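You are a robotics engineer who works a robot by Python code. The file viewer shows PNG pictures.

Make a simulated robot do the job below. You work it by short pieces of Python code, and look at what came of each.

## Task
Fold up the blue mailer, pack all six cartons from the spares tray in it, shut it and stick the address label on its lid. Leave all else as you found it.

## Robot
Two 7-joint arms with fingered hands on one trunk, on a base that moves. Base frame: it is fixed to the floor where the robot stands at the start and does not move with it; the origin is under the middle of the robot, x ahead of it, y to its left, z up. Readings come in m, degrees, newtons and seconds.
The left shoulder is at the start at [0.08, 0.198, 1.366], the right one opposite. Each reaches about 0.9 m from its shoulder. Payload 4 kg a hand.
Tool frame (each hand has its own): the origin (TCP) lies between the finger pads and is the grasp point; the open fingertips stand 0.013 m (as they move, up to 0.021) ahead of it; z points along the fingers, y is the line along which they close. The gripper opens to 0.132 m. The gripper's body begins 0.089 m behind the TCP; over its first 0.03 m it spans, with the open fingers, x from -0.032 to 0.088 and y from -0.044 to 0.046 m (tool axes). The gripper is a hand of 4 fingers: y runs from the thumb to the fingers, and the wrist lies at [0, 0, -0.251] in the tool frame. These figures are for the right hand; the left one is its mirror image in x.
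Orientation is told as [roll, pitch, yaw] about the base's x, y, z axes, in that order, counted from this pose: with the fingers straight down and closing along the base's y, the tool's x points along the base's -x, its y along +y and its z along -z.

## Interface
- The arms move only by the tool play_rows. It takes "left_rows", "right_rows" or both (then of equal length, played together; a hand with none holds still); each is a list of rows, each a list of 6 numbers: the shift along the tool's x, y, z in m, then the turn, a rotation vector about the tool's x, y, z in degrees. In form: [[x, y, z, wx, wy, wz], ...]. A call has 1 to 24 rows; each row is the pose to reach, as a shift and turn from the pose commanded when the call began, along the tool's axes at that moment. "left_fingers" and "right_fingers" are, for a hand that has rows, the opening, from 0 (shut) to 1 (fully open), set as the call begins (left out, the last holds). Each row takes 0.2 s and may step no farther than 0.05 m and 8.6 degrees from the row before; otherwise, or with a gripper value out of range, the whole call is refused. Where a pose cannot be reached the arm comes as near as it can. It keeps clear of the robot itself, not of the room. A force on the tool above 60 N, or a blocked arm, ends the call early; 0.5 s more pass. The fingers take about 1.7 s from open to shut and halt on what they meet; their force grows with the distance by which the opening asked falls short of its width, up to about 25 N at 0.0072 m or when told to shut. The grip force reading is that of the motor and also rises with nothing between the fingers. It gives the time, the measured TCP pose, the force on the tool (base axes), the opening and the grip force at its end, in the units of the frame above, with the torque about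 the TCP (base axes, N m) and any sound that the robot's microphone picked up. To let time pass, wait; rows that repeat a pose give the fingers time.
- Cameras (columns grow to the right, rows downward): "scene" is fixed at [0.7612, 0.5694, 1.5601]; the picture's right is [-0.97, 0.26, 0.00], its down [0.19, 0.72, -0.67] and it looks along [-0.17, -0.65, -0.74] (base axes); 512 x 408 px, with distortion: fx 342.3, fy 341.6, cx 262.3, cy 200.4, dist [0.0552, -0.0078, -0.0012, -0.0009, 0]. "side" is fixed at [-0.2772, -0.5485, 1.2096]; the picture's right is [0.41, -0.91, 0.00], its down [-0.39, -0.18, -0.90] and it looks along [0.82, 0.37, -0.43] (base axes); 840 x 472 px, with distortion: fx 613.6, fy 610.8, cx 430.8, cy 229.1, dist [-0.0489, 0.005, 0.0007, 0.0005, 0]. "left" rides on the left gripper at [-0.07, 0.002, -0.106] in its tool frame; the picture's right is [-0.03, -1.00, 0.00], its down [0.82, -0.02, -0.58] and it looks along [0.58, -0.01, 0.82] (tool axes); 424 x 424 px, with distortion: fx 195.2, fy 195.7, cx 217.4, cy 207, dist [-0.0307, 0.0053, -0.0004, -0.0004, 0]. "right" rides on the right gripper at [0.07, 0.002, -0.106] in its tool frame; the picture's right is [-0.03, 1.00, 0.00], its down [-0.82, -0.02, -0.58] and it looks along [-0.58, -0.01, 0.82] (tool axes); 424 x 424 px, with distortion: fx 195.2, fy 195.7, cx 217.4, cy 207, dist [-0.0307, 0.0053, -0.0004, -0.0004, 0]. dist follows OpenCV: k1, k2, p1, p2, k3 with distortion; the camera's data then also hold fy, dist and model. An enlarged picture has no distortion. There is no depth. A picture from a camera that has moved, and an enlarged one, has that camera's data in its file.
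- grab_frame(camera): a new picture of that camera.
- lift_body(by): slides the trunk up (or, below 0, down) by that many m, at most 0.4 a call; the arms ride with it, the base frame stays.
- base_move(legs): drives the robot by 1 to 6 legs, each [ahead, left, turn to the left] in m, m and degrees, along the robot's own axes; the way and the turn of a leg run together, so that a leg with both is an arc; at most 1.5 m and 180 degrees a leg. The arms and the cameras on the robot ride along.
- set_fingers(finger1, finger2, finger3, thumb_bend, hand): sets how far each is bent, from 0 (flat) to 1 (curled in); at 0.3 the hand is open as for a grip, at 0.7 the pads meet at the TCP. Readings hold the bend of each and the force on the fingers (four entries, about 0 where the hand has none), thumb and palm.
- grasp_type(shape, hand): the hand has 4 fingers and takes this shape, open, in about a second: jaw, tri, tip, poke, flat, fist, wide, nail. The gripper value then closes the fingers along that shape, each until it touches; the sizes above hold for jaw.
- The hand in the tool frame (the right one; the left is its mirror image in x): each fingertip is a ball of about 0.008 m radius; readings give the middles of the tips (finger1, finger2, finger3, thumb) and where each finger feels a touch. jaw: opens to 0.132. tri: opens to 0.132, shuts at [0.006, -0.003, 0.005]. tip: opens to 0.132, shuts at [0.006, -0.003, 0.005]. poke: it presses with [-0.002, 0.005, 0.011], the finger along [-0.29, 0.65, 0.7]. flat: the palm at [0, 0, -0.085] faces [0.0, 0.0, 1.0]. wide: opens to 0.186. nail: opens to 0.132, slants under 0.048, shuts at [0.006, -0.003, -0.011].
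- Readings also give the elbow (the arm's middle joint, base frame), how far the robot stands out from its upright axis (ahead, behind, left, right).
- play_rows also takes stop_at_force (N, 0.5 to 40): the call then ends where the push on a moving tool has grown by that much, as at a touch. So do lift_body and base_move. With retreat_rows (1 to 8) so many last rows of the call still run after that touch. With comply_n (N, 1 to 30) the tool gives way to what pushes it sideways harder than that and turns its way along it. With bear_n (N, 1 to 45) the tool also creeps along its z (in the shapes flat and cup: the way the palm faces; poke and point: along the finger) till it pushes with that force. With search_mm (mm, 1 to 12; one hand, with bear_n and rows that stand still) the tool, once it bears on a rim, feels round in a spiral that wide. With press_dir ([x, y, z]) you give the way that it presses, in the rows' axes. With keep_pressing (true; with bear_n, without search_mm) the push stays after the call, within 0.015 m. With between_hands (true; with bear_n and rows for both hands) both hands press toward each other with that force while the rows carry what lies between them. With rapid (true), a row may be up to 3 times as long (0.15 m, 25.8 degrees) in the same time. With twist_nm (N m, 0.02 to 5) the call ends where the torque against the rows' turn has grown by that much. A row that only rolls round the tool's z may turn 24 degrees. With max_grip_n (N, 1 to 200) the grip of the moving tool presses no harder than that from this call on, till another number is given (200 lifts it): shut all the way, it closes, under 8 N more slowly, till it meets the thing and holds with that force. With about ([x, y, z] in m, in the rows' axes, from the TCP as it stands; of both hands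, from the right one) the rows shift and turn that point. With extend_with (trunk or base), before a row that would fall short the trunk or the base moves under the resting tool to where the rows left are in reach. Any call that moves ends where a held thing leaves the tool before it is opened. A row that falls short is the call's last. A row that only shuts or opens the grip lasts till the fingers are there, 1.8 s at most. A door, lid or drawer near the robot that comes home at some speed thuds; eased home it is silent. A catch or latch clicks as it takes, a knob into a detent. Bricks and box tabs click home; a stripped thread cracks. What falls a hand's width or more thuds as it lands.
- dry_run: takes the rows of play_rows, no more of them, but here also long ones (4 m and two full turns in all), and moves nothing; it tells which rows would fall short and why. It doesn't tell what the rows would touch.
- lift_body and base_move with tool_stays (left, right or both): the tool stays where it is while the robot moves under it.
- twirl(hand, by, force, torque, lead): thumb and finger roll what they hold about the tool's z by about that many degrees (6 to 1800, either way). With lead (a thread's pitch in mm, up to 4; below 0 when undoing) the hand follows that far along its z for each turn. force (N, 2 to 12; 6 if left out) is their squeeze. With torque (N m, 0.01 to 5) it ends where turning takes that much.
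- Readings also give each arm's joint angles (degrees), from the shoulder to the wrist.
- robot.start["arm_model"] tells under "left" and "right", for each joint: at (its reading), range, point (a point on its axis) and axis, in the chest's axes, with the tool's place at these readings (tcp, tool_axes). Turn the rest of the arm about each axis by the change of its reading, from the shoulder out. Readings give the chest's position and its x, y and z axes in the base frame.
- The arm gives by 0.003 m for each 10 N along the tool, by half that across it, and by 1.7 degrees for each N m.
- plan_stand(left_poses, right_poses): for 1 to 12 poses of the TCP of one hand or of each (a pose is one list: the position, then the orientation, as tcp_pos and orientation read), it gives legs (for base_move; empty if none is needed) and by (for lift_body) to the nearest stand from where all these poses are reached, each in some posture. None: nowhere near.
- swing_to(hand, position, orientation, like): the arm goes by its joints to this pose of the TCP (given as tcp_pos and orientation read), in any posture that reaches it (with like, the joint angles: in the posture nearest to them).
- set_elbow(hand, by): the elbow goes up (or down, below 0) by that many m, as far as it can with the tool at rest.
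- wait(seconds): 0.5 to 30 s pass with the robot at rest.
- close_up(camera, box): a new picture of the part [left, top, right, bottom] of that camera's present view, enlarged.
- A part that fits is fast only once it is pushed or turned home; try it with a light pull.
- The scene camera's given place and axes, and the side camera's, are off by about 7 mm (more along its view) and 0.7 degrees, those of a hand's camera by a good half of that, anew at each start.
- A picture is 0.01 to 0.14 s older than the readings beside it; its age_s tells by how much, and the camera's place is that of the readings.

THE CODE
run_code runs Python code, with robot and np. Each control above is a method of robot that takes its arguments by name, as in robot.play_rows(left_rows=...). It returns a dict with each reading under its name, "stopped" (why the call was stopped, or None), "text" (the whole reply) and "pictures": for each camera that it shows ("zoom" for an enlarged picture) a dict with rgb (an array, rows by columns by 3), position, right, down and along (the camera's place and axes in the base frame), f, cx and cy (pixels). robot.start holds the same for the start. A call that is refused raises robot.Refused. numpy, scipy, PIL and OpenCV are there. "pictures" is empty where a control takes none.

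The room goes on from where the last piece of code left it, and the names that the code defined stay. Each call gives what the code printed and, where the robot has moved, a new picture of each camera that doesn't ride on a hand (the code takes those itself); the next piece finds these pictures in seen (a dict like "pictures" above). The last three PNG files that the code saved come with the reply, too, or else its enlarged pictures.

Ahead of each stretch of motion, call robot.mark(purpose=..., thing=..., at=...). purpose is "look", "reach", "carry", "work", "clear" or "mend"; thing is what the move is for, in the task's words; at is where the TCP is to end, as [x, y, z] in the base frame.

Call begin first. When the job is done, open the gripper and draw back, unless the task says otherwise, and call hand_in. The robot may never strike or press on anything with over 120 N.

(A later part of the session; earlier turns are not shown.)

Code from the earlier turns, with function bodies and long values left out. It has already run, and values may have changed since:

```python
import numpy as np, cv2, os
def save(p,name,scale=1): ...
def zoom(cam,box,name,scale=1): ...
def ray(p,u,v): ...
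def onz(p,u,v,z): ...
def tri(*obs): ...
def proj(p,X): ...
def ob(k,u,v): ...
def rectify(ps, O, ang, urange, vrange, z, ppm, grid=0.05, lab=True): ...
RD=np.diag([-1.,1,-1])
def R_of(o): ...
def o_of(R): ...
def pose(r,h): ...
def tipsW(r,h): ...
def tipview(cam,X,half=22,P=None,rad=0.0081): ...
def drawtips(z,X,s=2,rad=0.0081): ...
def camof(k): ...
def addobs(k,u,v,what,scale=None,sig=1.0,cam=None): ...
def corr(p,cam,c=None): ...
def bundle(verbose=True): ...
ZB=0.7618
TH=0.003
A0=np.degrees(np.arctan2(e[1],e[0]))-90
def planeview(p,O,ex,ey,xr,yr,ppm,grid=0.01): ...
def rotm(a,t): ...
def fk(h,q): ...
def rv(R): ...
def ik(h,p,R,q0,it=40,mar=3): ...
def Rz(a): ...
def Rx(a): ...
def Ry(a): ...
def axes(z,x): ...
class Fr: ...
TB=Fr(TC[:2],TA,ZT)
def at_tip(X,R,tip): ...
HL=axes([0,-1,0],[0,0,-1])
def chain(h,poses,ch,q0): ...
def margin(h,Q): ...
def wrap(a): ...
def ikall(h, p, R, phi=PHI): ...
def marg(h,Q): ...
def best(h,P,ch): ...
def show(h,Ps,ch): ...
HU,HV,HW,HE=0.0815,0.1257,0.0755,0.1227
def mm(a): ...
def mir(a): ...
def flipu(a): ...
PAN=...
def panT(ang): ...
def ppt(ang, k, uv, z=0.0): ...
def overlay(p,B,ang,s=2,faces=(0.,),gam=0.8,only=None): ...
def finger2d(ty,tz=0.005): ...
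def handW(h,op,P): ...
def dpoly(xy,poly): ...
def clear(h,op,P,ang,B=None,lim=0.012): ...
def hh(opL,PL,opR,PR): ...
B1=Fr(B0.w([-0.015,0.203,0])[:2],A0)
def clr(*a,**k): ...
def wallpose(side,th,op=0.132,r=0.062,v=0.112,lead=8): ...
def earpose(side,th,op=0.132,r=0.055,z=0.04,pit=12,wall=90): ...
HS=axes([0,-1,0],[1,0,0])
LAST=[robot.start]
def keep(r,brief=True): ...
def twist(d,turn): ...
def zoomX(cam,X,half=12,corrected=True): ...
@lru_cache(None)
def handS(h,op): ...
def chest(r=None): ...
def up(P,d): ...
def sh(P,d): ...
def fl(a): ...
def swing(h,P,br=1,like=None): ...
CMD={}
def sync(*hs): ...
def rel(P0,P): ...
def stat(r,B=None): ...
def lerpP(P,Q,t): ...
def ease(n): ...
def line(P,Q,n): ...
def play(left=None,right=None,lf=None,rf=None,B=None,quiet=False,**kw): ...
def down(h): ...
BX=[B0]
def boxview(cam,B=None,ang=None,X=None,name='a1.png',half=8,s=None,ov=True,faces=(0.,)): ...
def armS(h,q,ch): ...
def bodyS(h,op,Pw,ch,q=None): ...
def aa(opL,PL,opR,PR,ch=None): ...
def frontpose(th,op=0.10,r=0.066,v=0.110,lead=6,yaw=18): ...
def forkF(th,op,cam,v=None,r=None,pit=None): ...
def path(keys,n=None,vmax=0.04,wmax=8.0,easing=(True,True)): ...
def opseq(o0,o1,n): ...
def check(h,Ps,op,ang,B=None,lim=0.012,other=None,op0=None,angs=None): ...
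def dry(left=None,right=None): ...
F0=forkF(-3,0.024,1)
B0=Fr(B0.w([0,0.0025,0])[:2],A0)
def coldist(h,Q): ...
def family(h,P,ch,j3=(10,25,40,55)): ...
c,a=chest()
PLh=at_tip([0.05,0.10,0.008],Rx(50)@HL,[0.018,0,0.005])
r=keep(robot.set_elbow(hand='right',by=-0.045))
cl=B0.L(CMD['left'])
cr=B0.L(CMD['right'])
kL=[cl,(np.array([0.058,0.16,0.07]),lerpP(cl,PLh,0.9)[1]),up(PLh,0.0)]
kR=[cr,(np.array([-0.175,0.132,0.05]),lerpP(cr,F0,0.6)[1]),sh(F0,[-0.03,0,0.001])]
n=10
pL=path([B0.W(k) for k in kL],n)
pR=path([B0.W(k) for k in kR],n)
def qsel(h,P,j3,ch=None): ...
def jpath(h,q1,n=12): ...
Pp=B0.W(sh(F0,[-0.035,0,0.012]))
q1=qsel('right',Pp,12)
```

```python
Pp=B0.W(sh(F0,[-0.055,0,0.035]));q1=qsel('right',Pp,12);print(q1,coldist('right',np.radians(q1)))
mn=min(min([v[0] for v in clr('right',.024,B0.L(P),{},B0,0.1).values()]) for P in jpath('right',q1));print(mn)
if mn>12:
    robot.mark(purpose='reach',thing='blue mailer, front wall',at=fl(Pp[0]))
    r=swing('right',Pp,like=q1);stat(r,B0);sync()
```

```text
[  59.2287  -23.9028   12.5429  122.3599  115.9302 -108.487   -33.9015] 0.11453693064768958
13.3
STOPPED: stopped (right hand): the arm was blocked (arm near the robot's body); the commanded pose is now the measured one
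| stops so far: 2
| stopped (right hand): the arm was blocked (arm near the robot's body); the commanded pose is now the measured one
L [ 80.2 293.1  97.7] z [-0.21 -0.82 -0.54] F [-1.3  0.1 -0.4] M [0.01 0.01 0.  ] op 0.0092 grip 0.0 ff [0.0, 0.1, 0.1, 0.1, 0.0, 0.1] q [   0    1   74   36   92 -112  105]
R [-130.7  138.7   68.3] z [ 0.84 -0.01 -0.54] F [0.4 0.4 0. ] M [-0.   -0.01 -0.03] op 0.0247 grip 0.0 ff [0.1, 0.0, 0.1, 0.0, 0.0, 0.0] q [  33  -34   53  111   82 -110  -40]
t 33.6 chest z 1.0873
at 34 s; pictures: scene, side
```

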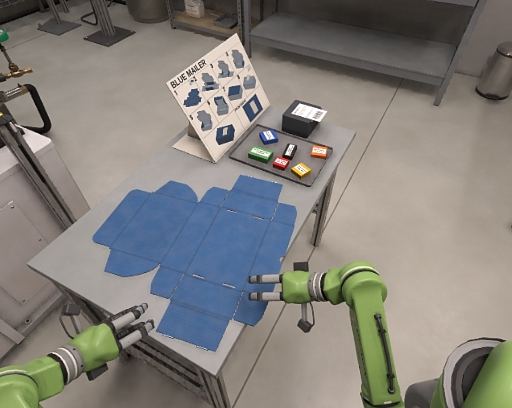

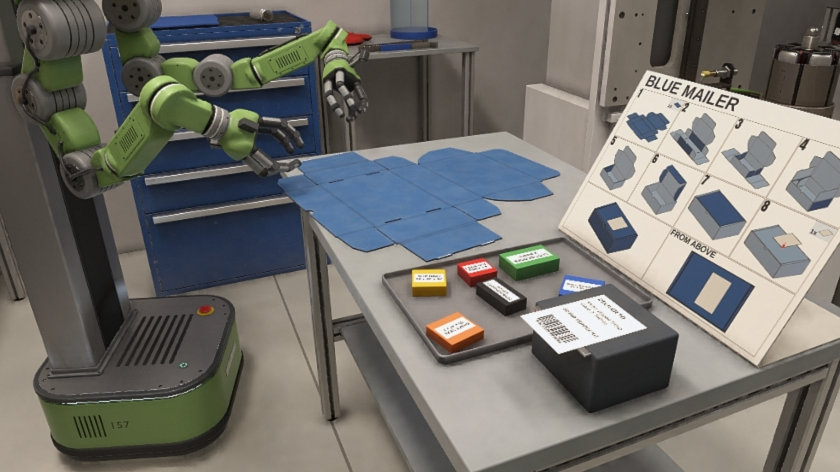

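```python
def forkF(th,op=0.024,v=None,r=None,pit=None,yaw=None):
    pit=np.interp(th,[0,30,90,130],[8,25,62,78]) if pit is None else pit
    r=np.interp(th,[0,8,35],[0.066,0.066,0.056]) if r is None else r
    v=np.interp(th,[0,15,80],[0.114,0.114,0.0]) if v is None else v
    yaw=np.interp(th,[0,15,70],[27,27,0]) if yaw is None else yaw
    R=Ry(pit)@Rz(yaw)@axes([1,0,0],[0,1,0]);ty=-(op/2+0.008)
    X=ppt({'F':th},'F',[-(HU+r),v],-TH-0.0082)[0]
    return at_tip(X,R,[-0.018,ty,0.005])
def colpath(h,Ps,j3=None):
    j3=LAST[0][h+'_joint angles'][2] if j3 is None else j3
    return [int(coldist(h,np.radians(qsel(h,P,j3)))*1000) for P in Ps]
F0=forkF(-3)
for th in [-3,0,15,30,45,60,90,110,130]:
    P=forkF(th);print(th,P[0],clr('right',.024,P,{'F':th},B0),family('right',B0.W(P),chest(),(40,53)),aa(0.01,B0.W(PLh),0.024,B0.W(P)))
cl=B0.L(CMD['left']);cr=B0.L(CMD['right'])
kL=[cl,(np.array([0.058,0.16,0.07]),lerpP(cl,PLh,0.9)[1]),up(PLh,0.0)]
kR=[cr,(np.array([-0.135,0.115,0.07]),Ry(28)@Rz(14)@axes([1,0,0],[0,1,0])),(np.array([-0.18,0.116,0.05]),lerpP(cr,F0,0.85)[1]),sh(F0,[-0.028,-0.006,0.001])]
n=11;pL=path([B0.W(k) for k in kL],n);pR=path([B0.W(k) for k in kR],n)
check('left',pL,0.01,{},B0,0.03,(0.024,pR));check('right',pR,0.024,{},B0,0.03);print(colpath('right',[CMD['right']]+pR));dry(pL,pR)
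```

```text
-3 [-0.1566  0.1278  0.0069] {'F': (-0.0, 'f-1-1.3'), 'eFL': (3.5, 'f+1-1.3'), 'table': (4.5, 'f-1-1.3')} J3=41 J2=-17 m=32 col=119 | J3=52 J2=-22 m=33 col=108 (133, 'f+1-1.0', 'f-1+1.3')
0 [-0.1572  0.1278  0.0104] {'F': (-0.0, 'f-1-1.3'), 'eFL': (3.8, 'f-1-1.3'), 'table': (5.1, 'f-1-1.3')} J3=39 J2=-16 m=31 col=121 | J3=54 J2=-23 m=33 col=106 (133, 'f+1-1.0', 'f-1+1.3')
15 [-0.1517  0.1278  0.0283] {'F': (0.0, 'f-1-1.3'), 'eFL': (3.2, 'f+1-1.3'), 'table': (5.8, 'f-1-1.3')} J3=40 J2=-15 m=30 col=124 | J3=51 J2=-20 m=31 col=110 (124, 'f+1-1.0', 'f-1+1.3')
30 [-0.1377  0.103   0.0417] {'F': (0.0, 'f-1-1.3'), 'eFL': (1.1, 'f+1-1.3'), 'table': (9.8, 'f-1-1.2')} J3=40 J2=-12 m=34 col=129 | J3=51 J2=-18 m=36 col=114 (110, 'f-1-1.0', 'f-1+1.3')
45 [-0.1239  0.0779  0.0527] {'F': (0.0, 'f-1-1.3')} J3=39 J2=-7 m=33 col=142 | J3=54 J2=-15 m=37 col=121 (101, 'f-1-1.0', 'f+1+1.3')
60 [-0.1089  0.0526  0.0611] {'F': (0.0, 'f-1-1.3')} J3=38 J2=0 m=28 col=160 | J3=53 J2=-9 m=33 col=137 (87, 'f-1-1.0', 'f+1+1.3')
90 [-0.0759  0.018   0.0683] {'F': (0.0, 'f+1-1.3')} J3=40 J2=14 m=8 col=205 | J3=51 J2=9 m=15 col=190 (71, 'f-1-1.1', 'f+1+1.2')
110 [-0.0544  0.018   0.066 ] {'F': (0.0, 'f+1-1.3')} J3=40 J2=21 m=0 col=224 | J3=54 J2=15 m=12 col=207 (55, 'f-1-1.1', 'f+1+1.2')
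130 [-0.0344  0.018   0.0567] {'F': (0.0, 'f+1-1.3')} J3=40 J2=27 m=1 col=240 | J3=53 J2=22 m=13 col=227 (39, 'f-1-1.1', 'f+1+1.2')
left 11 rows; step [0.03  5.978] margin 37 (10, array([-27.,  37.,  31.,  39.,  49., -88.,  80.])) 
   clear {'base': (-0.2, 'f+1+1.3', 10), 'B': (7.7, 'f+1+1.2', 10), 'eBL': (14.5, 'f+1+1.1', 10), 'oL': (14.2, 'f+1+1.2', 9), 'table': (2.8, 'f+1+1.3', 10)} 
   arms (150, 'f-1-1.1', 'f+1+1.3', 5)
right 11 rows; step [0.024 7.409] margin 27 (10, array([  53.,  -28.,   65.,   55.,  135., -137.,  -35.])) 
   clear {'F': (9.1, 'f-1-1.3', 9), 'eFL': (17.7, 'f-1-1.3', 9)} 
   arms (999,)
[72, 76, 82, 89, 95, 100, 106, 105, 109, 110, 109, 111]
DRY: every row is in reach
left fingertips at the last pose, as now bent (base frame): [[0.794, 0.028, 0.792], [0.808, 0.052, 0.769], [0.786, 0.066, 0.769], [0.771, 0.042, 0.792]]
right fingertips at the last pose, as now bent (base frame): [[0.621, 0.218, 0.79], [0.618, 0.182, 0.787], [0.613, 0.185, 0.748], [0.617, 0.221, 0.75]]
at 34 s; pictures: scene, side
```

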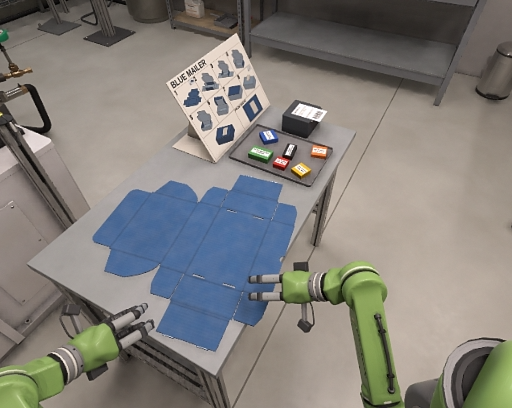

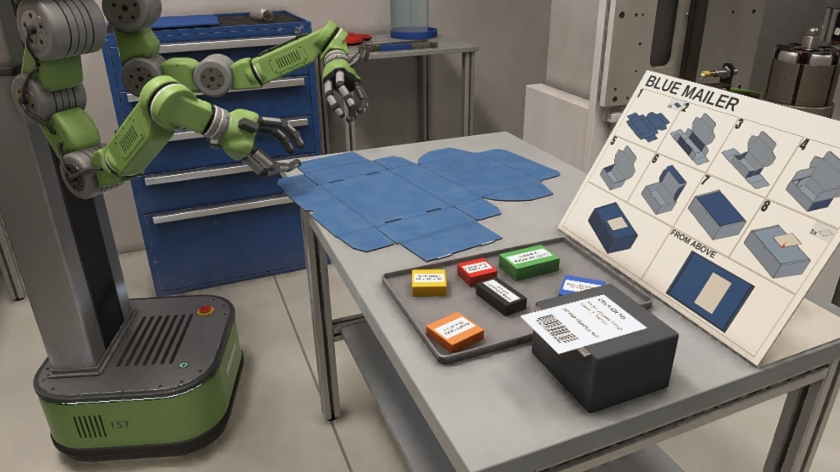

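```python
pL[-1]=up(pL[-1],-0.0012)
robot.mark(purpose='reach',thing='blue mailer: hold its floor, reach for the front wall',at=fl(pR[-1][0]))
r=play(pL,pR)
z1=boxview('side',X=np.array([[-.22,.2,.08],[-.1,0,-.06],[-.22,0.1,-0.06]]),name='a1.png');z2=boxview('scene',name='a2.png')
```

```text
| left joints allow a turn about the tool's z of: [250.0, -100.0]
| right joints allow a turn about the tool's z of: [220.0, -150.0]
| stops so far: 2
L [51.1 88.4 26. ] z [ 0.   -0.65 -0.76] F [0.9 2.5 7.5] M [ 0.18  0.01 -0.03] op 0.0095 grip 0.1 ff [0.1, 2.2, 4.8, 0.0, 0.0, 0.0] q [-27  34  41  29  48 -84  77]
R [-184.3  121.2    8.4] z [ 0.88  0.45 -0.12] F [-0.1  0.4 -0.3] M [-0.01  0.02  0.  ] op 0.0247 grip 0.1 ff [0.1, 0.0, 0.0, 0.0, 0.1, 0.0] q [  53  -22   51   67  137 -138  -30]
t 37.0 chest z 1.0885
at 37 s; pictures: scene, side, a1.png, a2.png
```

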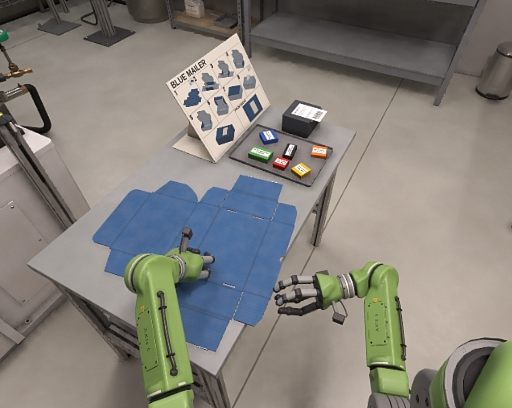

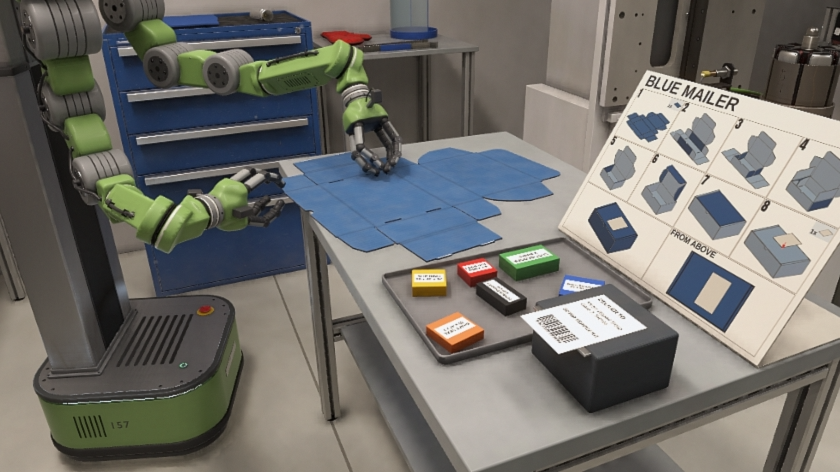

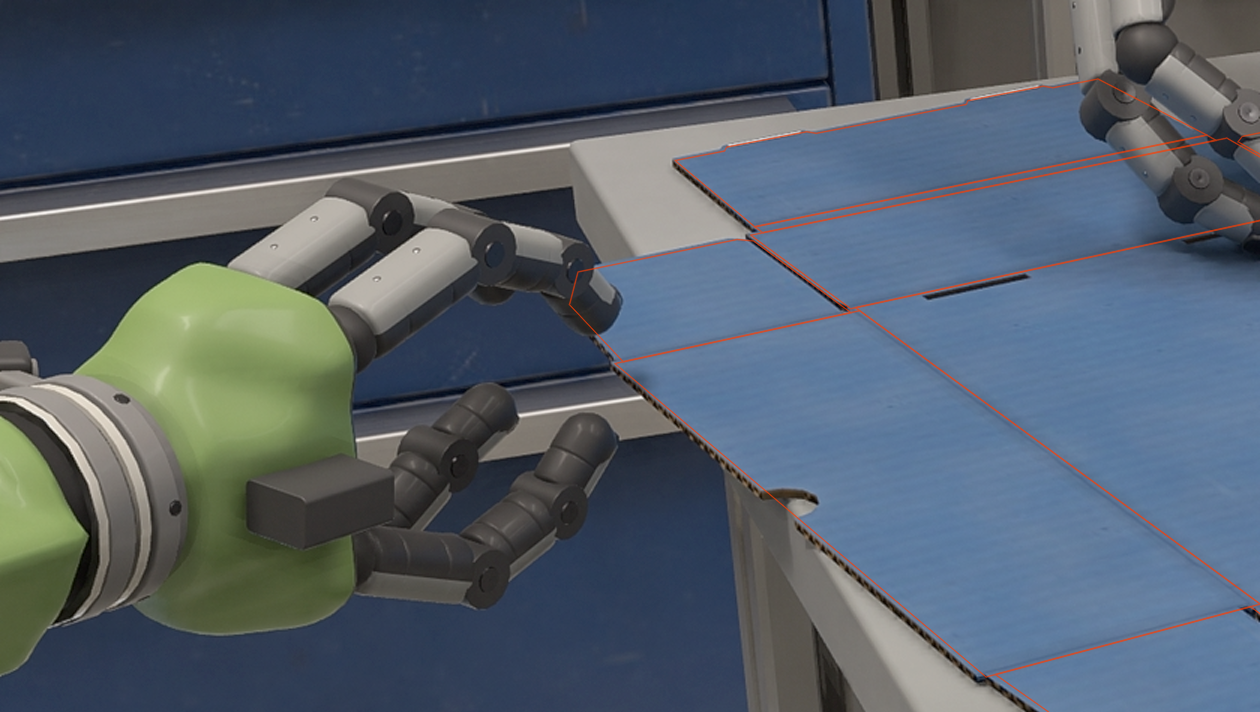

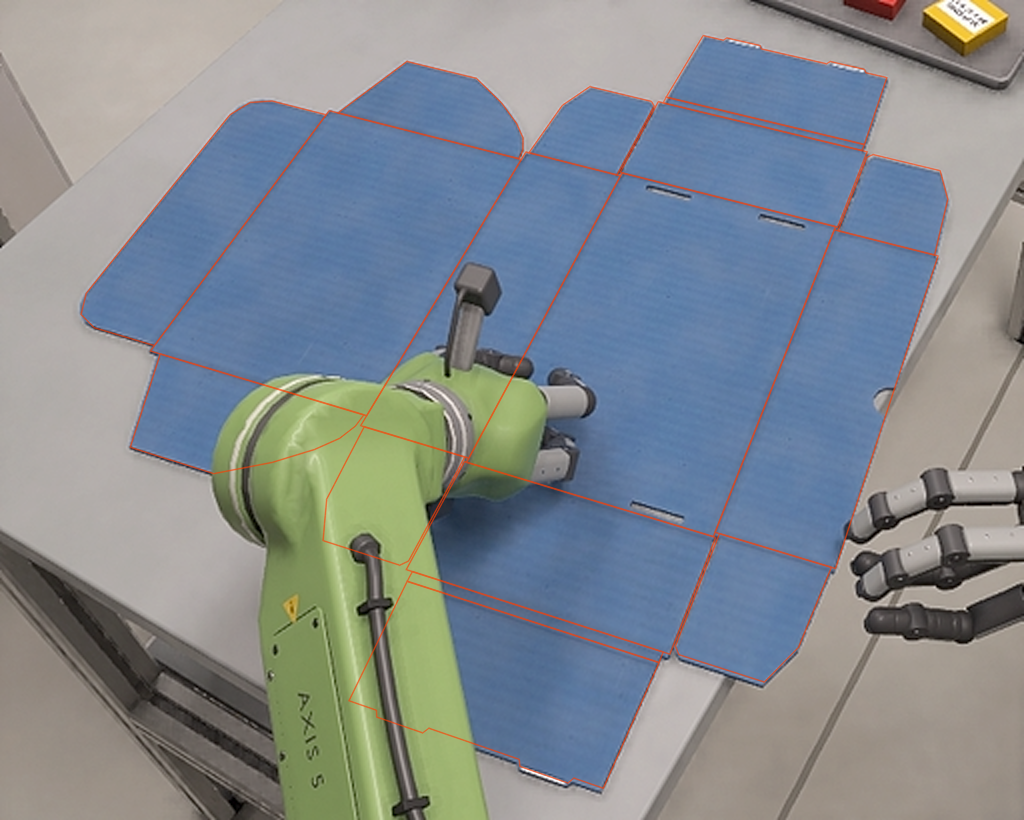

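```python
def fk_(th): return forkF(th,r=np.interp(th,[0,8,35],[0.068,0.068,0.056]))
keys=[B0.L(CMD['right']),fk_(-3)]
pin=path([B0.W(k) for k in keys],3,easing=(True,False))
ths=[3,9,15,22,29,36,43,50,57,64,71,78,85,92,98,104,109,112]
pR=pin+[B0.W(fk_(t)) for t in ths]+[B0.W(fk_(112))]*2
check('right',pR,0.024,None,B0,0.012,(0.01,CMD['left']),angs=[{'F':0}]*3+[{'F':t} for t in ths]+[{'F':112}]*2);print(colpath('right',pR))
robot.mark(purpose='work',thing='blue mailer: fold the front wall up',at=fl(pR[-1][0]))
r=play(right=pR);ANG={'F':112}
XB=np.array([[-.1,.2,.1],[-.1,-.2,0.0],[0.09,.2,0.1],[0.09,-.2,0],[-.16,-.2,0]])
z1=boxview('side',X=XB,name='a1.png');z2=boxview('scene',X=XB,name='a2.png')
```

```text
right 23 rows; step [0.015 5.517] margin 22 (19, array([  19.,   10.,   66.,   49.,   71., -142.,   16.])) 
   clear {'F': (-0.0, 'f-1-1.3', 3), 'eFL': (1.0, 'f+1-1.3', 7), 'table': (6.4, 'f-1-1.3', 2)} 
   arms (54, 'f-1-1.1', 'f+1+1.2', 20)
[112, 110, 109, 108, 110, 111, 113, 115, 118, 123, 131, 138, 147, 156, 172, 184, 193, 198, 204, 209, 213, 213, 213]
| right joints allow a turn about the tool's z of: [170.0, -210.0]
| stops so far: 2
L [48.9 88.2 27.3] z [ 0.   -0.65 -0.76] F [-0.8 -0.8  8.7] M [0.03 0.15 0.01] op 0.0097 grip 0.1 ff [0.0, 0.1, 7.8, 0.1, 0.0, 0.1] q [-27  34  41  29  48 -84  77]
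R [-51.5  17.   64.7] z [ 0.33  0.01 -0.94] F [ 0.3 -0.1 -0.5] M [0.01 0.01 0.01] op 0.0251 grip 0.1 ff [0.0, 0.0, 0.0, 0.2, 0.1, 0.0] q [  19   12   66   47   71 -143   17]
t 42.0 chest z 1.0886
at 42 s; pictures: scene, side, a1.png, a2.png
```

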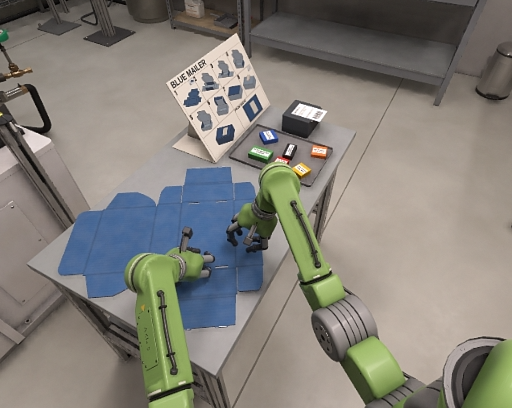

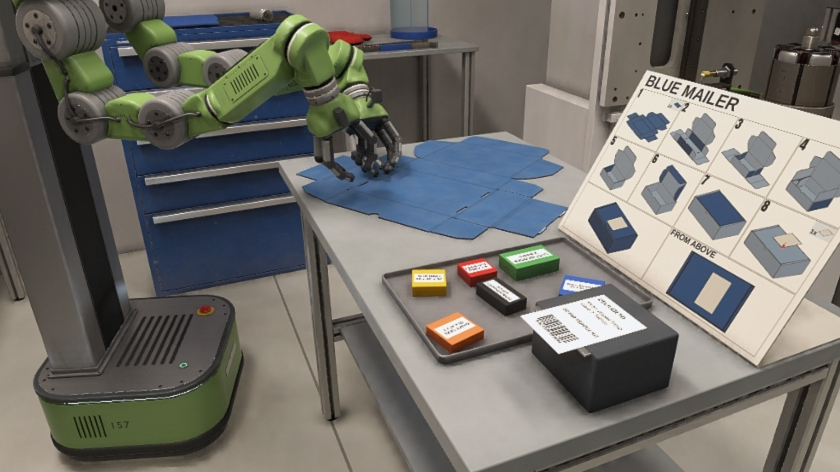

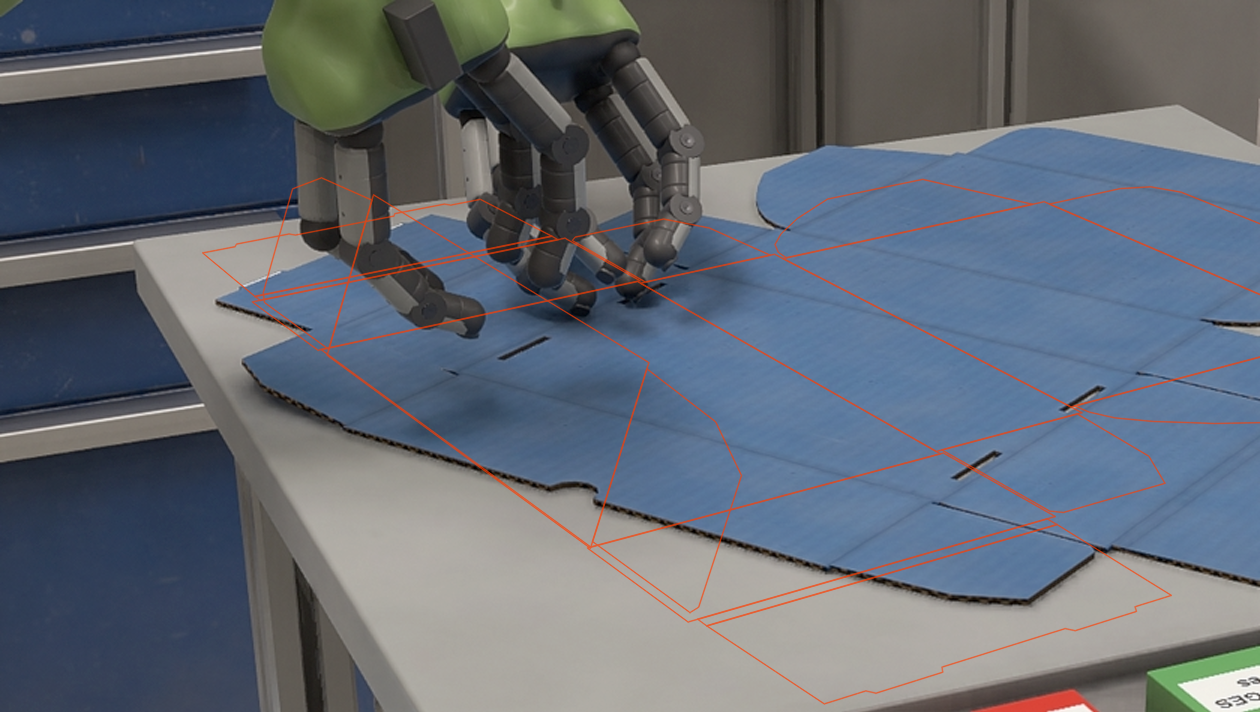

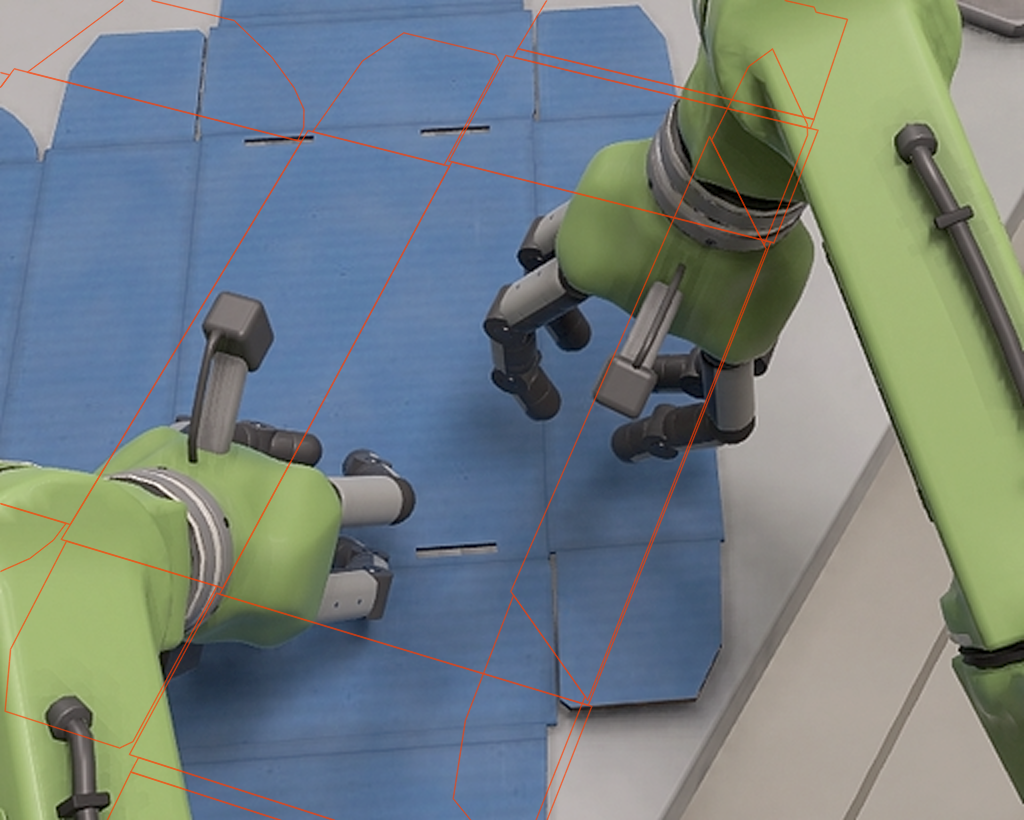

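```python
def plan_view(B,ur,vr,ppm=1500,grid=0.02,name='a1.png',z=None,cam='scene',ang=None):
    zz=ZB if z is None else z;T=[corr(robot.grab_frame(camera=cam)['pictures'][cam],cam)]
    for u0,u1 in zip(np.linspace(*ur,3)[:-1],np.linspace(*ur,3)[1:]):
        for v0,v1 in zip(np.linspace(*vr,3)[:-1],np.linspace(*vr,3)[1:]):
            try: T.append(zoomX(cam,B.w([[u,v,zz-B.O[2]] for u in (u0,u1) for v in (v0,v1)]),2))
            except robot.Refused: pass
    im=rectify(T,B.O,B.ang,ur,vr,zz,ppm,grid)
    if ang is not None:
        for k in PAN:
            q=ppt(ang,k,PAN[k][1]);cv2.polylines(im,[(np.c_[(vr[1]-q[:,1])*ppm,(ur[1]-q[:,0])*ppm]*16).astype(np.int32)],True,(255,60,0),1,cv2.LINE_AA,4)
    save(im,name)
plan_view(TB,(-0.06,0.64),(-0.72,0.1),1500,0.05)
z=zoomX('side',B0.w([[-.14,.2,0.03],[-.1,-.2,-.02]]),5);save(z,'a2.png',1.5)
```

```text
at 42 s; pictures: a1.png, a2.png
```

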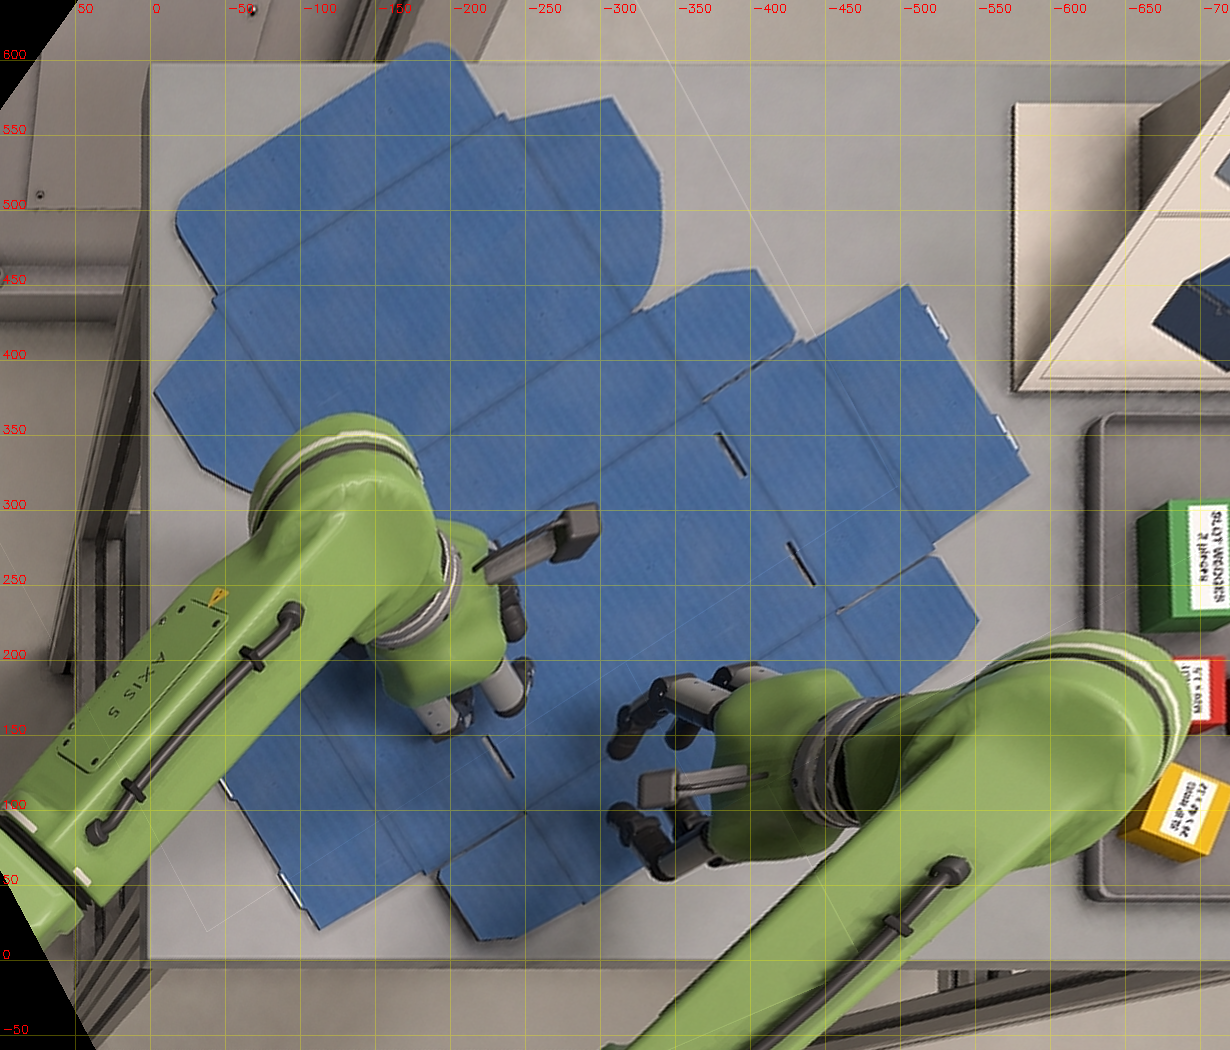

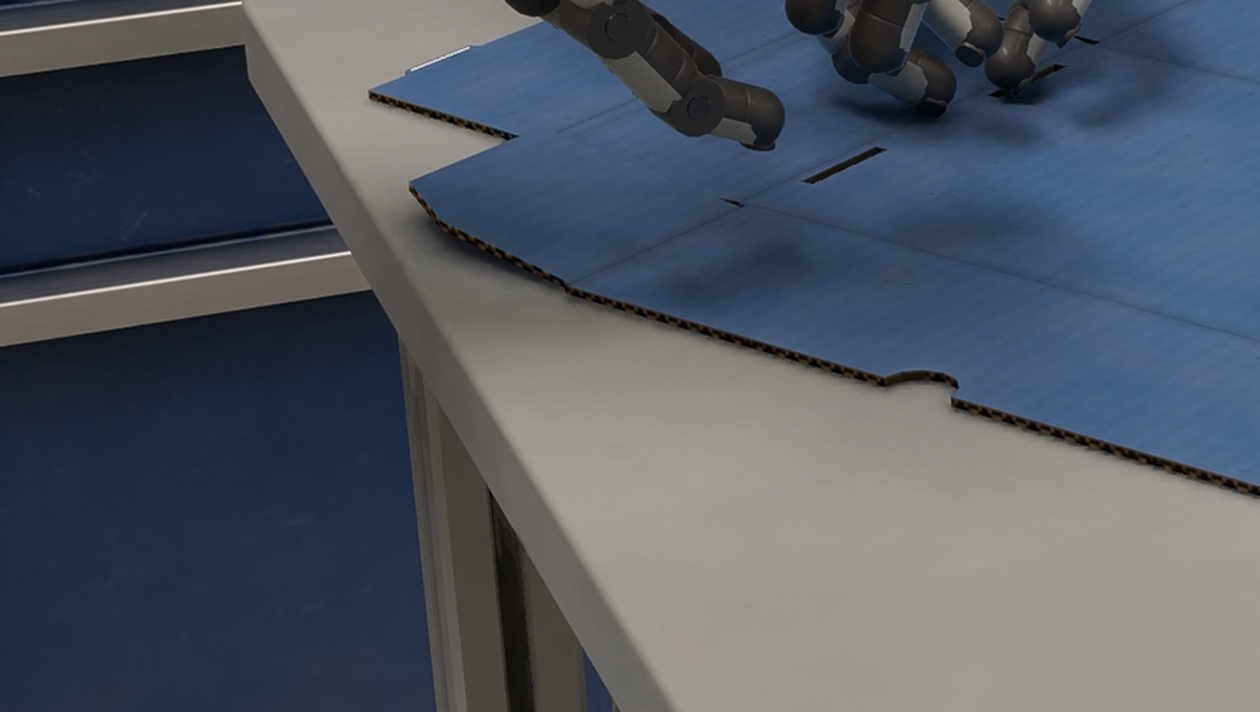

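```python
def fit2d(pairs,F=None):
    A=np.array([p[0] for p in pairs],float)/1000;Bq=np.array([p[1] for p in pairs],float)/1000
    a,b=A-A.mean(0),Bq-Bq.mean(0);t=np.degrees(np.arctan2((a[:,0]*b[:,1]-a[:,1]*b[:,0]).sum(),(a*b).sum()));o=Bq.mean(0)-Rz(t)[:2,:2]@A.mean(0)
    print('res',((A@Rz(t)[:2,:2].T+o-Bq)*1000).round(1).tolist(),o,t);F=F or TB
    return Fr(F.w([o[0],o[1],0])[:2],F.ang+t)
B2=fit2d([((-81.5,-122.7),(232,-457)),((81.5,-122.7),(371,-368)),((-81.5,122.7),(98,-250)),((316.5,115),(441,-42)),((316.5,-115),(565,-236)),((76,-280.7),(451,-505)),((-76,280.7),(20,-113))]);BX[0]=B2
def TBf(u,v,yaw): return Fr(TB.w([u,v,0])[:2],TB.ang+yaw)
def okq(h,P,ch,j3=45):
    q=qsel(h,P,j3,ch);qr=np.radians(q)
    return (q,best(h,P,ch)[0][1],coldist(h,qr)*1000) if np.isfinite(q).all() else (None,-99,0)
def aaq(opL,PL,qL,opR,PR,qR,ch):
    a,ra,Na=bodyS('left',opL,PL,ch,qL);b,rb,Nb=bodyS('right',opR,PR,ch,qR);return (np.linalg.norm(a[:,None]-b,axis=-1)-ra[:,None]-rb).min()*1000
PRlean=at_tip([0.0,0.0,0.008],Ry(-45)@RD,[0.018,0,0.005]);PRv=at_tip([0,-0.0,0.008],RD,[0,0,0.005]);PRs=at_tip([0,-0.04,0.008],RD,[0,0,0.005])
SEQ=[(wallpose('B',t),PRlean) for t in (-8,60,130)]+[(wallpose('F',t),PRv) for t in (-8,60,90,130)]+[(earpose(s,t),PRv) for s in 'FB' for t in (0,110)]
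SEQ+=[(at_tip([0,v,z],Rx(pit)@HS,[0,0.028,0.005]),PRs) for pit,v,z in [(0,0.245,-0.04),(10,0.21,0.07),(15,0.135,0.116),(60,0.087,0.088),(90,0.11,0.02)]]
def evalcfg(B,ch):
    o=[]
    for PL,PR in SEQ:
        PL,PR=B.W(PL),B.W(PR);qL,mL,cL=okq('left',PL,ch);qR,mR,cR=okq('right',PR,ch)
        o.append((mL,mR,cL,cR,aaq(.132,PL,qL,.132,PR,qR,ch) if qL is not None and qR is not None else -99))
    return np.array(o)
c,a=chest();print(TB.l(c),a-TB.ang)
for B,nm in ((TBf(0.125,-0.155,32.8),'33'),(TBf(0.11,-0.135,20),'20'),(TBf(0.10,-0.12,10),'10')):
  print(nm,[TB.l(B.w([u,v,0]))[:2].round(3) for u,v in ((-.143,.112),(-.107,.112),(.143,.112),(.107,.112))])
  for zc in (1.14,1.2):
    print(zc);print(evalcfg(B,(np.array([c[0],c[1],zc]),a)).T.astype(int))
```

```text
res [[0.6, 0.5], [-1.0, -0.8], [2.6, 0.4], [-0.8, 0.0], [-1.0, 0.1], [-0.6, 0.1], [0.2, -0.4]] [ 0.2353 -0.3092] 32.54564932888389
[-0.39    0.1775  0.3298] -16.83019426213312
33 [array([-0.056, -0.138]), array([-0.026, -0.119]), array([0.185, 0.017]), array([ 0.154, -0.003])]
1.14
[[ 22  47  43   8  15  21  18  20  34  38  40  22  25  33  37  21]
 [ 52  52  52  27  27  27  27  27  27  27  27  27  27  27  27  27]
 [135 122 105 165 163 164 161 187 158  84 106 110 122 130 161 187]
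 [149 149 149 210 210 210 210 210 210 210 210 228 228 228 228 228]
 [ 87  76  32  83  30 -16 -31   7  21 110  26 194 116  59  22  13]]
1.2
[[  7  38  41   0  25  32  30   5  35  37  39  11  23  30  48  33]
 [ 48  48  48  33  33  33  33  33  33  33  33  35  35  35  35  35]
 [200 140 106 162 164 163 161 186 158  84 106 110 120 130 153 182]
 [141 141 141 202 202 202 202 202 202 202 202 223 223 223 223 223]
 [ 87  76  32  83  78  28   4  36  26 110  26 194 137  75  31  13]]
20 [array([-0.063, -0.079]), array([-0.029, -0.066]), array([0.206, 0.019]), array([0.172, 0.007])]
1.14
[[ 29  37  50   3  24  29  30  19  31  51  46  33  29  35  33  19]
 [ 52  52  52  23  23  23  23  23  23  23  23  27  27  27  27  27]
 [186 171 122 144 172 171 145 182 136 120 113  56  60  97 160 176]
 [124 124 124 199 199 199 199 199 199 199 199 213 213 213 213 213]
 [ 87  76  32  83  43  14 -34  40  26 110  26 194 152  84  31  13]]
1.2
[[-99  26  48  -6  16  24  28  22  29  50  49  37  31  33  45  28]
 [ 47  47  47  33  33  33  33  33  33  33  33  33  33  33  33  33]
 [  0 218 122 170 165 167 145 180 137 123 114  71  61  95 148 176]
 [115 115 115 191 191 191 191 191 191 191 191 205 205 205 205 205]
 [-99  76  32  83  81  61  -4  84  26 110  26 194 167  93  31  13]]
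10 [array([-0.06 , -0.035]), array([-0.025, -0.028]), array([0.221, 0.015]), array([0.186, 0.009])]
1.14
[[-99  24  51  27  22  24  30  17  31  48  49  39  38  42  32  17]
 [ 45  45  45  21  21  21  21  21  21  21  21  24  24  24  24  24]
 [  0 246 147 116 151 145 114 103 104 160 135  83  70  95 162 173]
 [110 110 110 191 191 191 191 191 191 191 191 202 202 202 202 202]
 [-99  76  32  83  81  11  -8  59  26 110  26 194 170 101  31  13]]
1.2
[[-99 -99  46  17  22  23  28  24  29  41  51  38  36  38  41  27]
 [ 45  45  45  33  33  33  33  33  33  33  33  33  33  33  33  33]
 [  0   0 151 128 146 142 114 102 105 168 139 107  71  91 149 175]
 [101 101 101 183 183 183 183 183 183 183 183 193 193 193 193 193]
 [-99 -99  32  83  81  59  11  98  26 110  26 194 170 109  31  13]]
at 42 s; pictures: none, as the robot has not moved
```

```python
robot.mark(purpose='mend',thing='blue mailer: left hand lifts off',at=fl(CMD['left'][0]+[0,0,0.06]))
r=keep(robot.lift_body(by=0.06,tool_stays='right'));stat(r,B2);sync()
PRd=at_tip([-0.032,0.0455,0.008],RD,[0,0,0.005])
cl=B2.L(CMD['left']);cr=B2.L(CMD['right'])
B3=TBf(0.118,-0.135,26)
PLw=B3.W(sh(wallpose('B',-12),[0.004,0.11,0]))
kR=[cr,up(lerpP(cr,PRd,0.85),0.018),up(PRd,-0.0005)]
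pR=path([B2.W(k) for k in kR])
c0=CMD['left'];kL=[c0,(TB.w([0.185,-0.06,0.11]),lerpP(c0,PLw,0.3)[1]),(TB.w([0.165,0.10,0.05]),lerpP(c0,PLw,0.75)[1]),PLw]
pL=path(kL);print(len(pL),len(pR),TB.l(PLw[0]));n=max(len(pL),len(pR));pL=path(kL,n);pR=path([B2.W(k) for k in kR],n)
check('left',pL,0.132,{},B2,0.03,(0.132,pR),0.01);check('right',pR,0.132,{},B2,0.03,None,0.024);print(colpath('left',pL));dry(pL,pR)
```

```text
| right hand out of reach, approached as far as the arm can: row 1
| stops so far: 2
L [ 11.5 111.8  63.1] z [-0.24 -0.59 -0.77] F [-0.3  1.6  0.5] M [0.03 0.01 0.02] op 0.0096 grip 0.2 ff [0.0, 0.0, 0.1, 0.0, 0.0, 0.0] q [-27  34  44  26  48 -86  78]
R [-109.    83.    62.1] z [ 0.31 -0.12 -0.94] F [-0.9 -0.1 -0.3] M [ 0.02 -0.01  0.01] op 0.0251 grip 0.1 ff [0.0, 0.0, 0.0, 0.0, 0.1, 0.0] q [  19   10   63   49   67 -138   12]
t 45.2 chest z 1.1145
17 17 [ 0.1294  0.1173 -0.0944]
left 17 rows; step [0.039 7.736] margin 37 (16, array([ 17., -19.,  27.,  60., 127., -80.,  91.])) 
   clear {} 
   arms (33, 'f-1-1.3', 'f+1+1.3', 0)
right 17 rows; step [0.012 7.493] margin 24 (11, array([  11.,   43.,   33.,   34.,   60., -140.,  -65.])) 
   clear {'F': (18.0, 'f+1-1.3', 14), 'table': (2.3, 'f+1+1.3', 16), 'base': (-0.7, 'f+1-1.3', 16), 'oL': (1.6, 'f+1+1.3', 16), 'eFL': (27.1, 'f+1+1.3', 16)} 
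   arms (999,)
[229, 220, 211, 202, 190, 179, 168, 155, 145, 131, 120, 108, 99, 92, 89, 91, 93]
DRY: every row is in reach
left fingertips at the last pose, as now bent (base frame): [[0.987, 0.316, 0.65], [0.952, 0.327, 0.652], [0.954, 0.328, 0.679], [0.989, 0.317, 0.676]]
right fingertips at the last pose, as now bent (base frame): [[0.723, 0.015, 0.771], [0.758, 0.009, 0.771], [0.751, -0.03, 0.771], [0.716, -0.024, 0.771]]
at 45 s; pictures: scene, side
```

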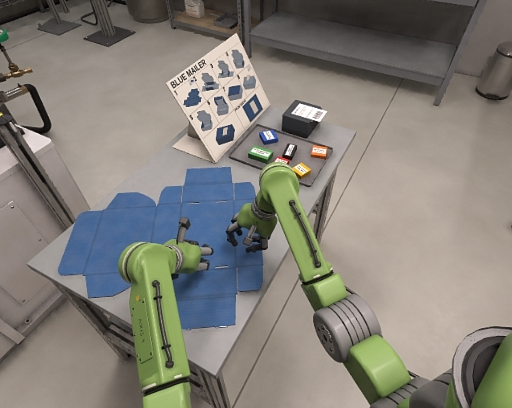

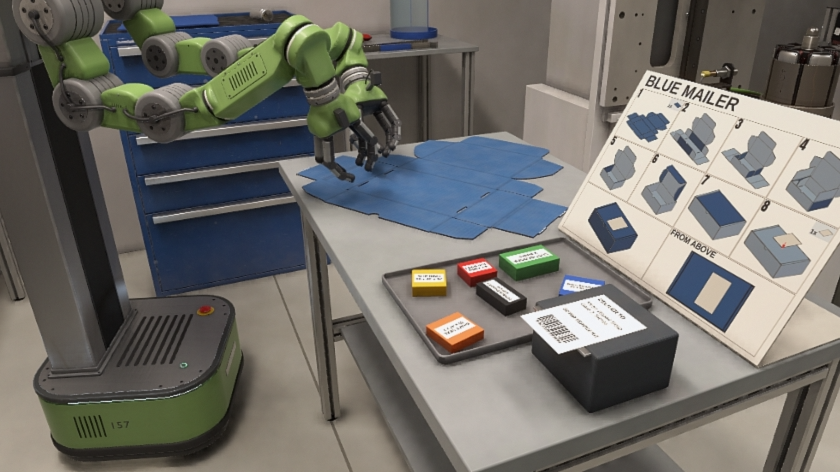

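```python
robot.mark(purpose='mend',thing='blue mailer: pads on its floor to slide it',at=fl(pR[-1][0]))
r=play(pL,pR,lf=0.132,rf=0.132)
```

```text
| left joints allow a turn about the tool's z of: [260.0, -90.0]
| right joints allow a turn about the tool's z of: [280.0, -70.0]
| stops so far: 2
L [139.8 416.6 -98.5] z [-0.11 -0.99  0.07] F [0.7 0.  0.5] M [ 0.   -0.01  0.  ] op 0.1309 grip 0.1 ff [0.0, 0.0, 0.0, 0.0, 0.0, 0.0] q [ 16 -26  51  36 131 -82  84]
R [-31.8  46.   14.7] z [ 0.   -0.01 -1.  ] F [ 0.3 -0.6 -0.5] M [ 0.02 -0.03 -0.02] op 0.1318 grip 0.0 ff [0.0, 0.2, 0.0, 0.0, 0.0, 0.1] q [   8   55   10   40   49 -133  -98]
t 49.7 chest z 1.1149
at 50 s; pictures: scene, side
```

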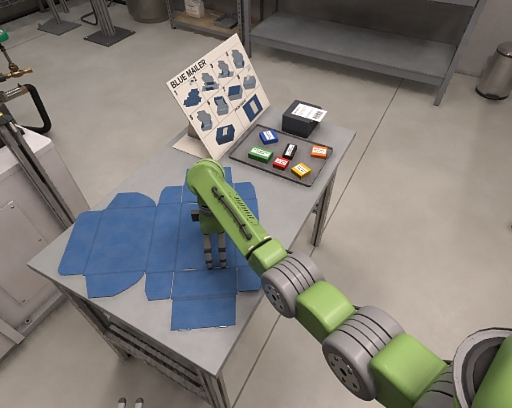

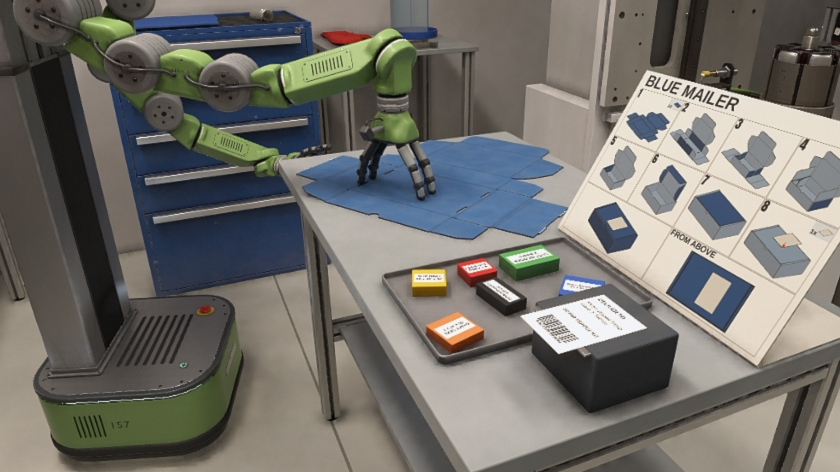

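```python
sync('right');c0=CMD['right'];cB=B2.L(c0);PE=B3.W(cB)
pR=[c0,c0]+[lerpP(c0,PE,0.2*t) for t in (0.15,0.45,0.8,1.0)]
robot.mark(purpose='work',thing='blue mailer: slide its flaps over the table edges',at=fl(PE[0]))
r=play(right=pR,bear_n=7,press_dir=down('right'),keep_pressing=True)
plan_view(B2,(-0.2,0.42),(-0.31,0.36),1500,0.02,ang={})
```

```text
| right joints allow a turn about the tool's z of: [270.0, -90.0]
| stops so far: 2
L [139.9 416.4 -98.9] z [-0.11 -0.99  0.07] F [ 0.7 -0.5  0.1] M [0.   0.03 0.03] op 0.1309 grip 0.1 ff [0.1, 0.0, 0.1, 0.1, 0.0, 0.1] q [ 16 -26  51  36 131 -82  84]
R [-32.   86.8  12.3] z [-0. -0. -1.] F [-0.5 -2.1  8.2] M [ 0.29  0.   -0.05] op 0.1311 grip 0.1 ff [3.8, 2.7, 0.8, 0.1, 0.9, 0.1] q [   6   42   23   47   58 -145  -86]
t 51.4 chest z 1.1143
at 51 s; pictures: scene, side, a1.png
```

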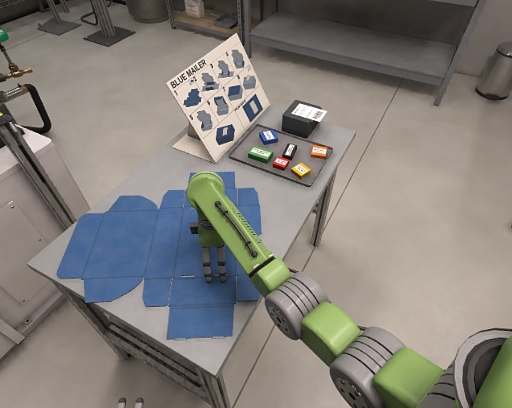

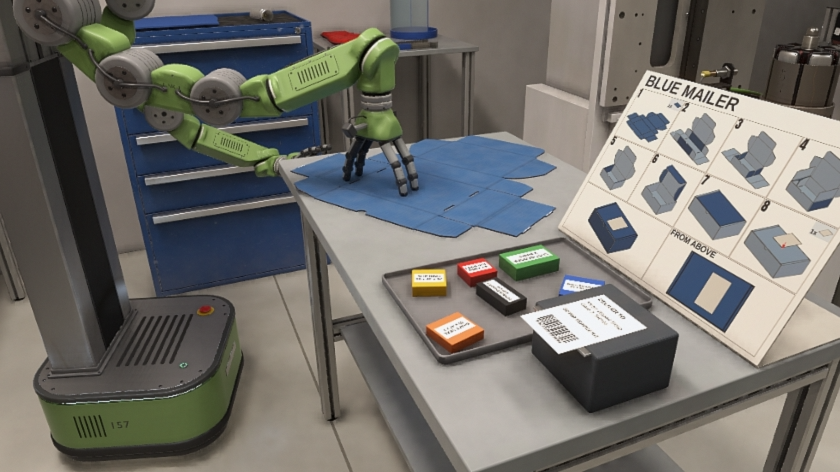

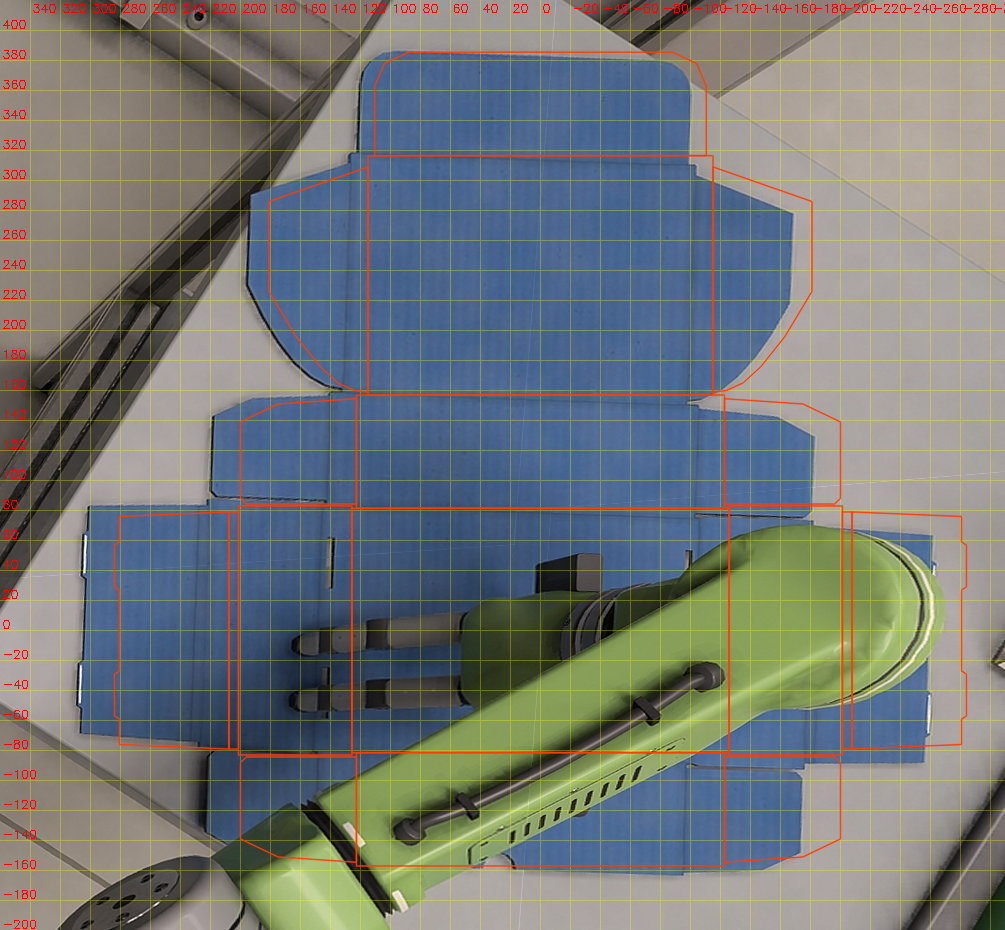

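```python
B2b=Fr(B2.w([-0.003,0.0215,0])[:2],B2.ang-2.1);BX[0]=B2b
c0=CMD['right'];cB=B2b.L(c0);PE=B3.W(cB);print(cB[0],np.linalg.norm(PE[0]-c0[0]))
f=0.06/np.linalg.norm(PE[0]-c0[0])
pR=[lerpP(c0,PE,f*t) for t in ease(6)]
r=play(right=pR,bear_n=10,press_dir=down('right'),keep_pressing=True)
Bp=lerpP((B2b.O,B2b.R),(B3.O,B3.R),f);Bp=Fr(Bp[0][:2],B2b.ang+(B3.ang-B2b.ang)*f)
plan_view(Bp,(-0.2,0.42),(-0.31,0.36),1500,0.02,ang={})
```

```text
[-0.0314  0.0642  0.0123] 0.19050610388376168
| right joints allow a turn about the tool's z of: [260.0, -100.0]
| stops so far: 2
L [128.5 399.9 -98.8] z [-0.07 -0.99  0.07] F [-0.4 -0.4 -0.1] M [ 0.03 -0.01 -0.01] op 0.1309 grip 0.1 ff [0.0, 0.0, 0.0, 0.0, 0.0, 0.0] q [ 16 -26  51  36 131 -82  84]
R [-31.6 123.1  11.4] z [ 0.01 -0.   -1.  ] F [ 0.1 -4.1 10.6] M [0.26 0.07 0.01] op 0.1321 grip 0.0 ff [4.9, 2.8, 1.4, 0.1, 2.2, 0.0] q [   2   25   40   50   67 -156  -72]
t 53.1 chest z 1.1143
at 53 s; pictures: scene, side, a1.png
```

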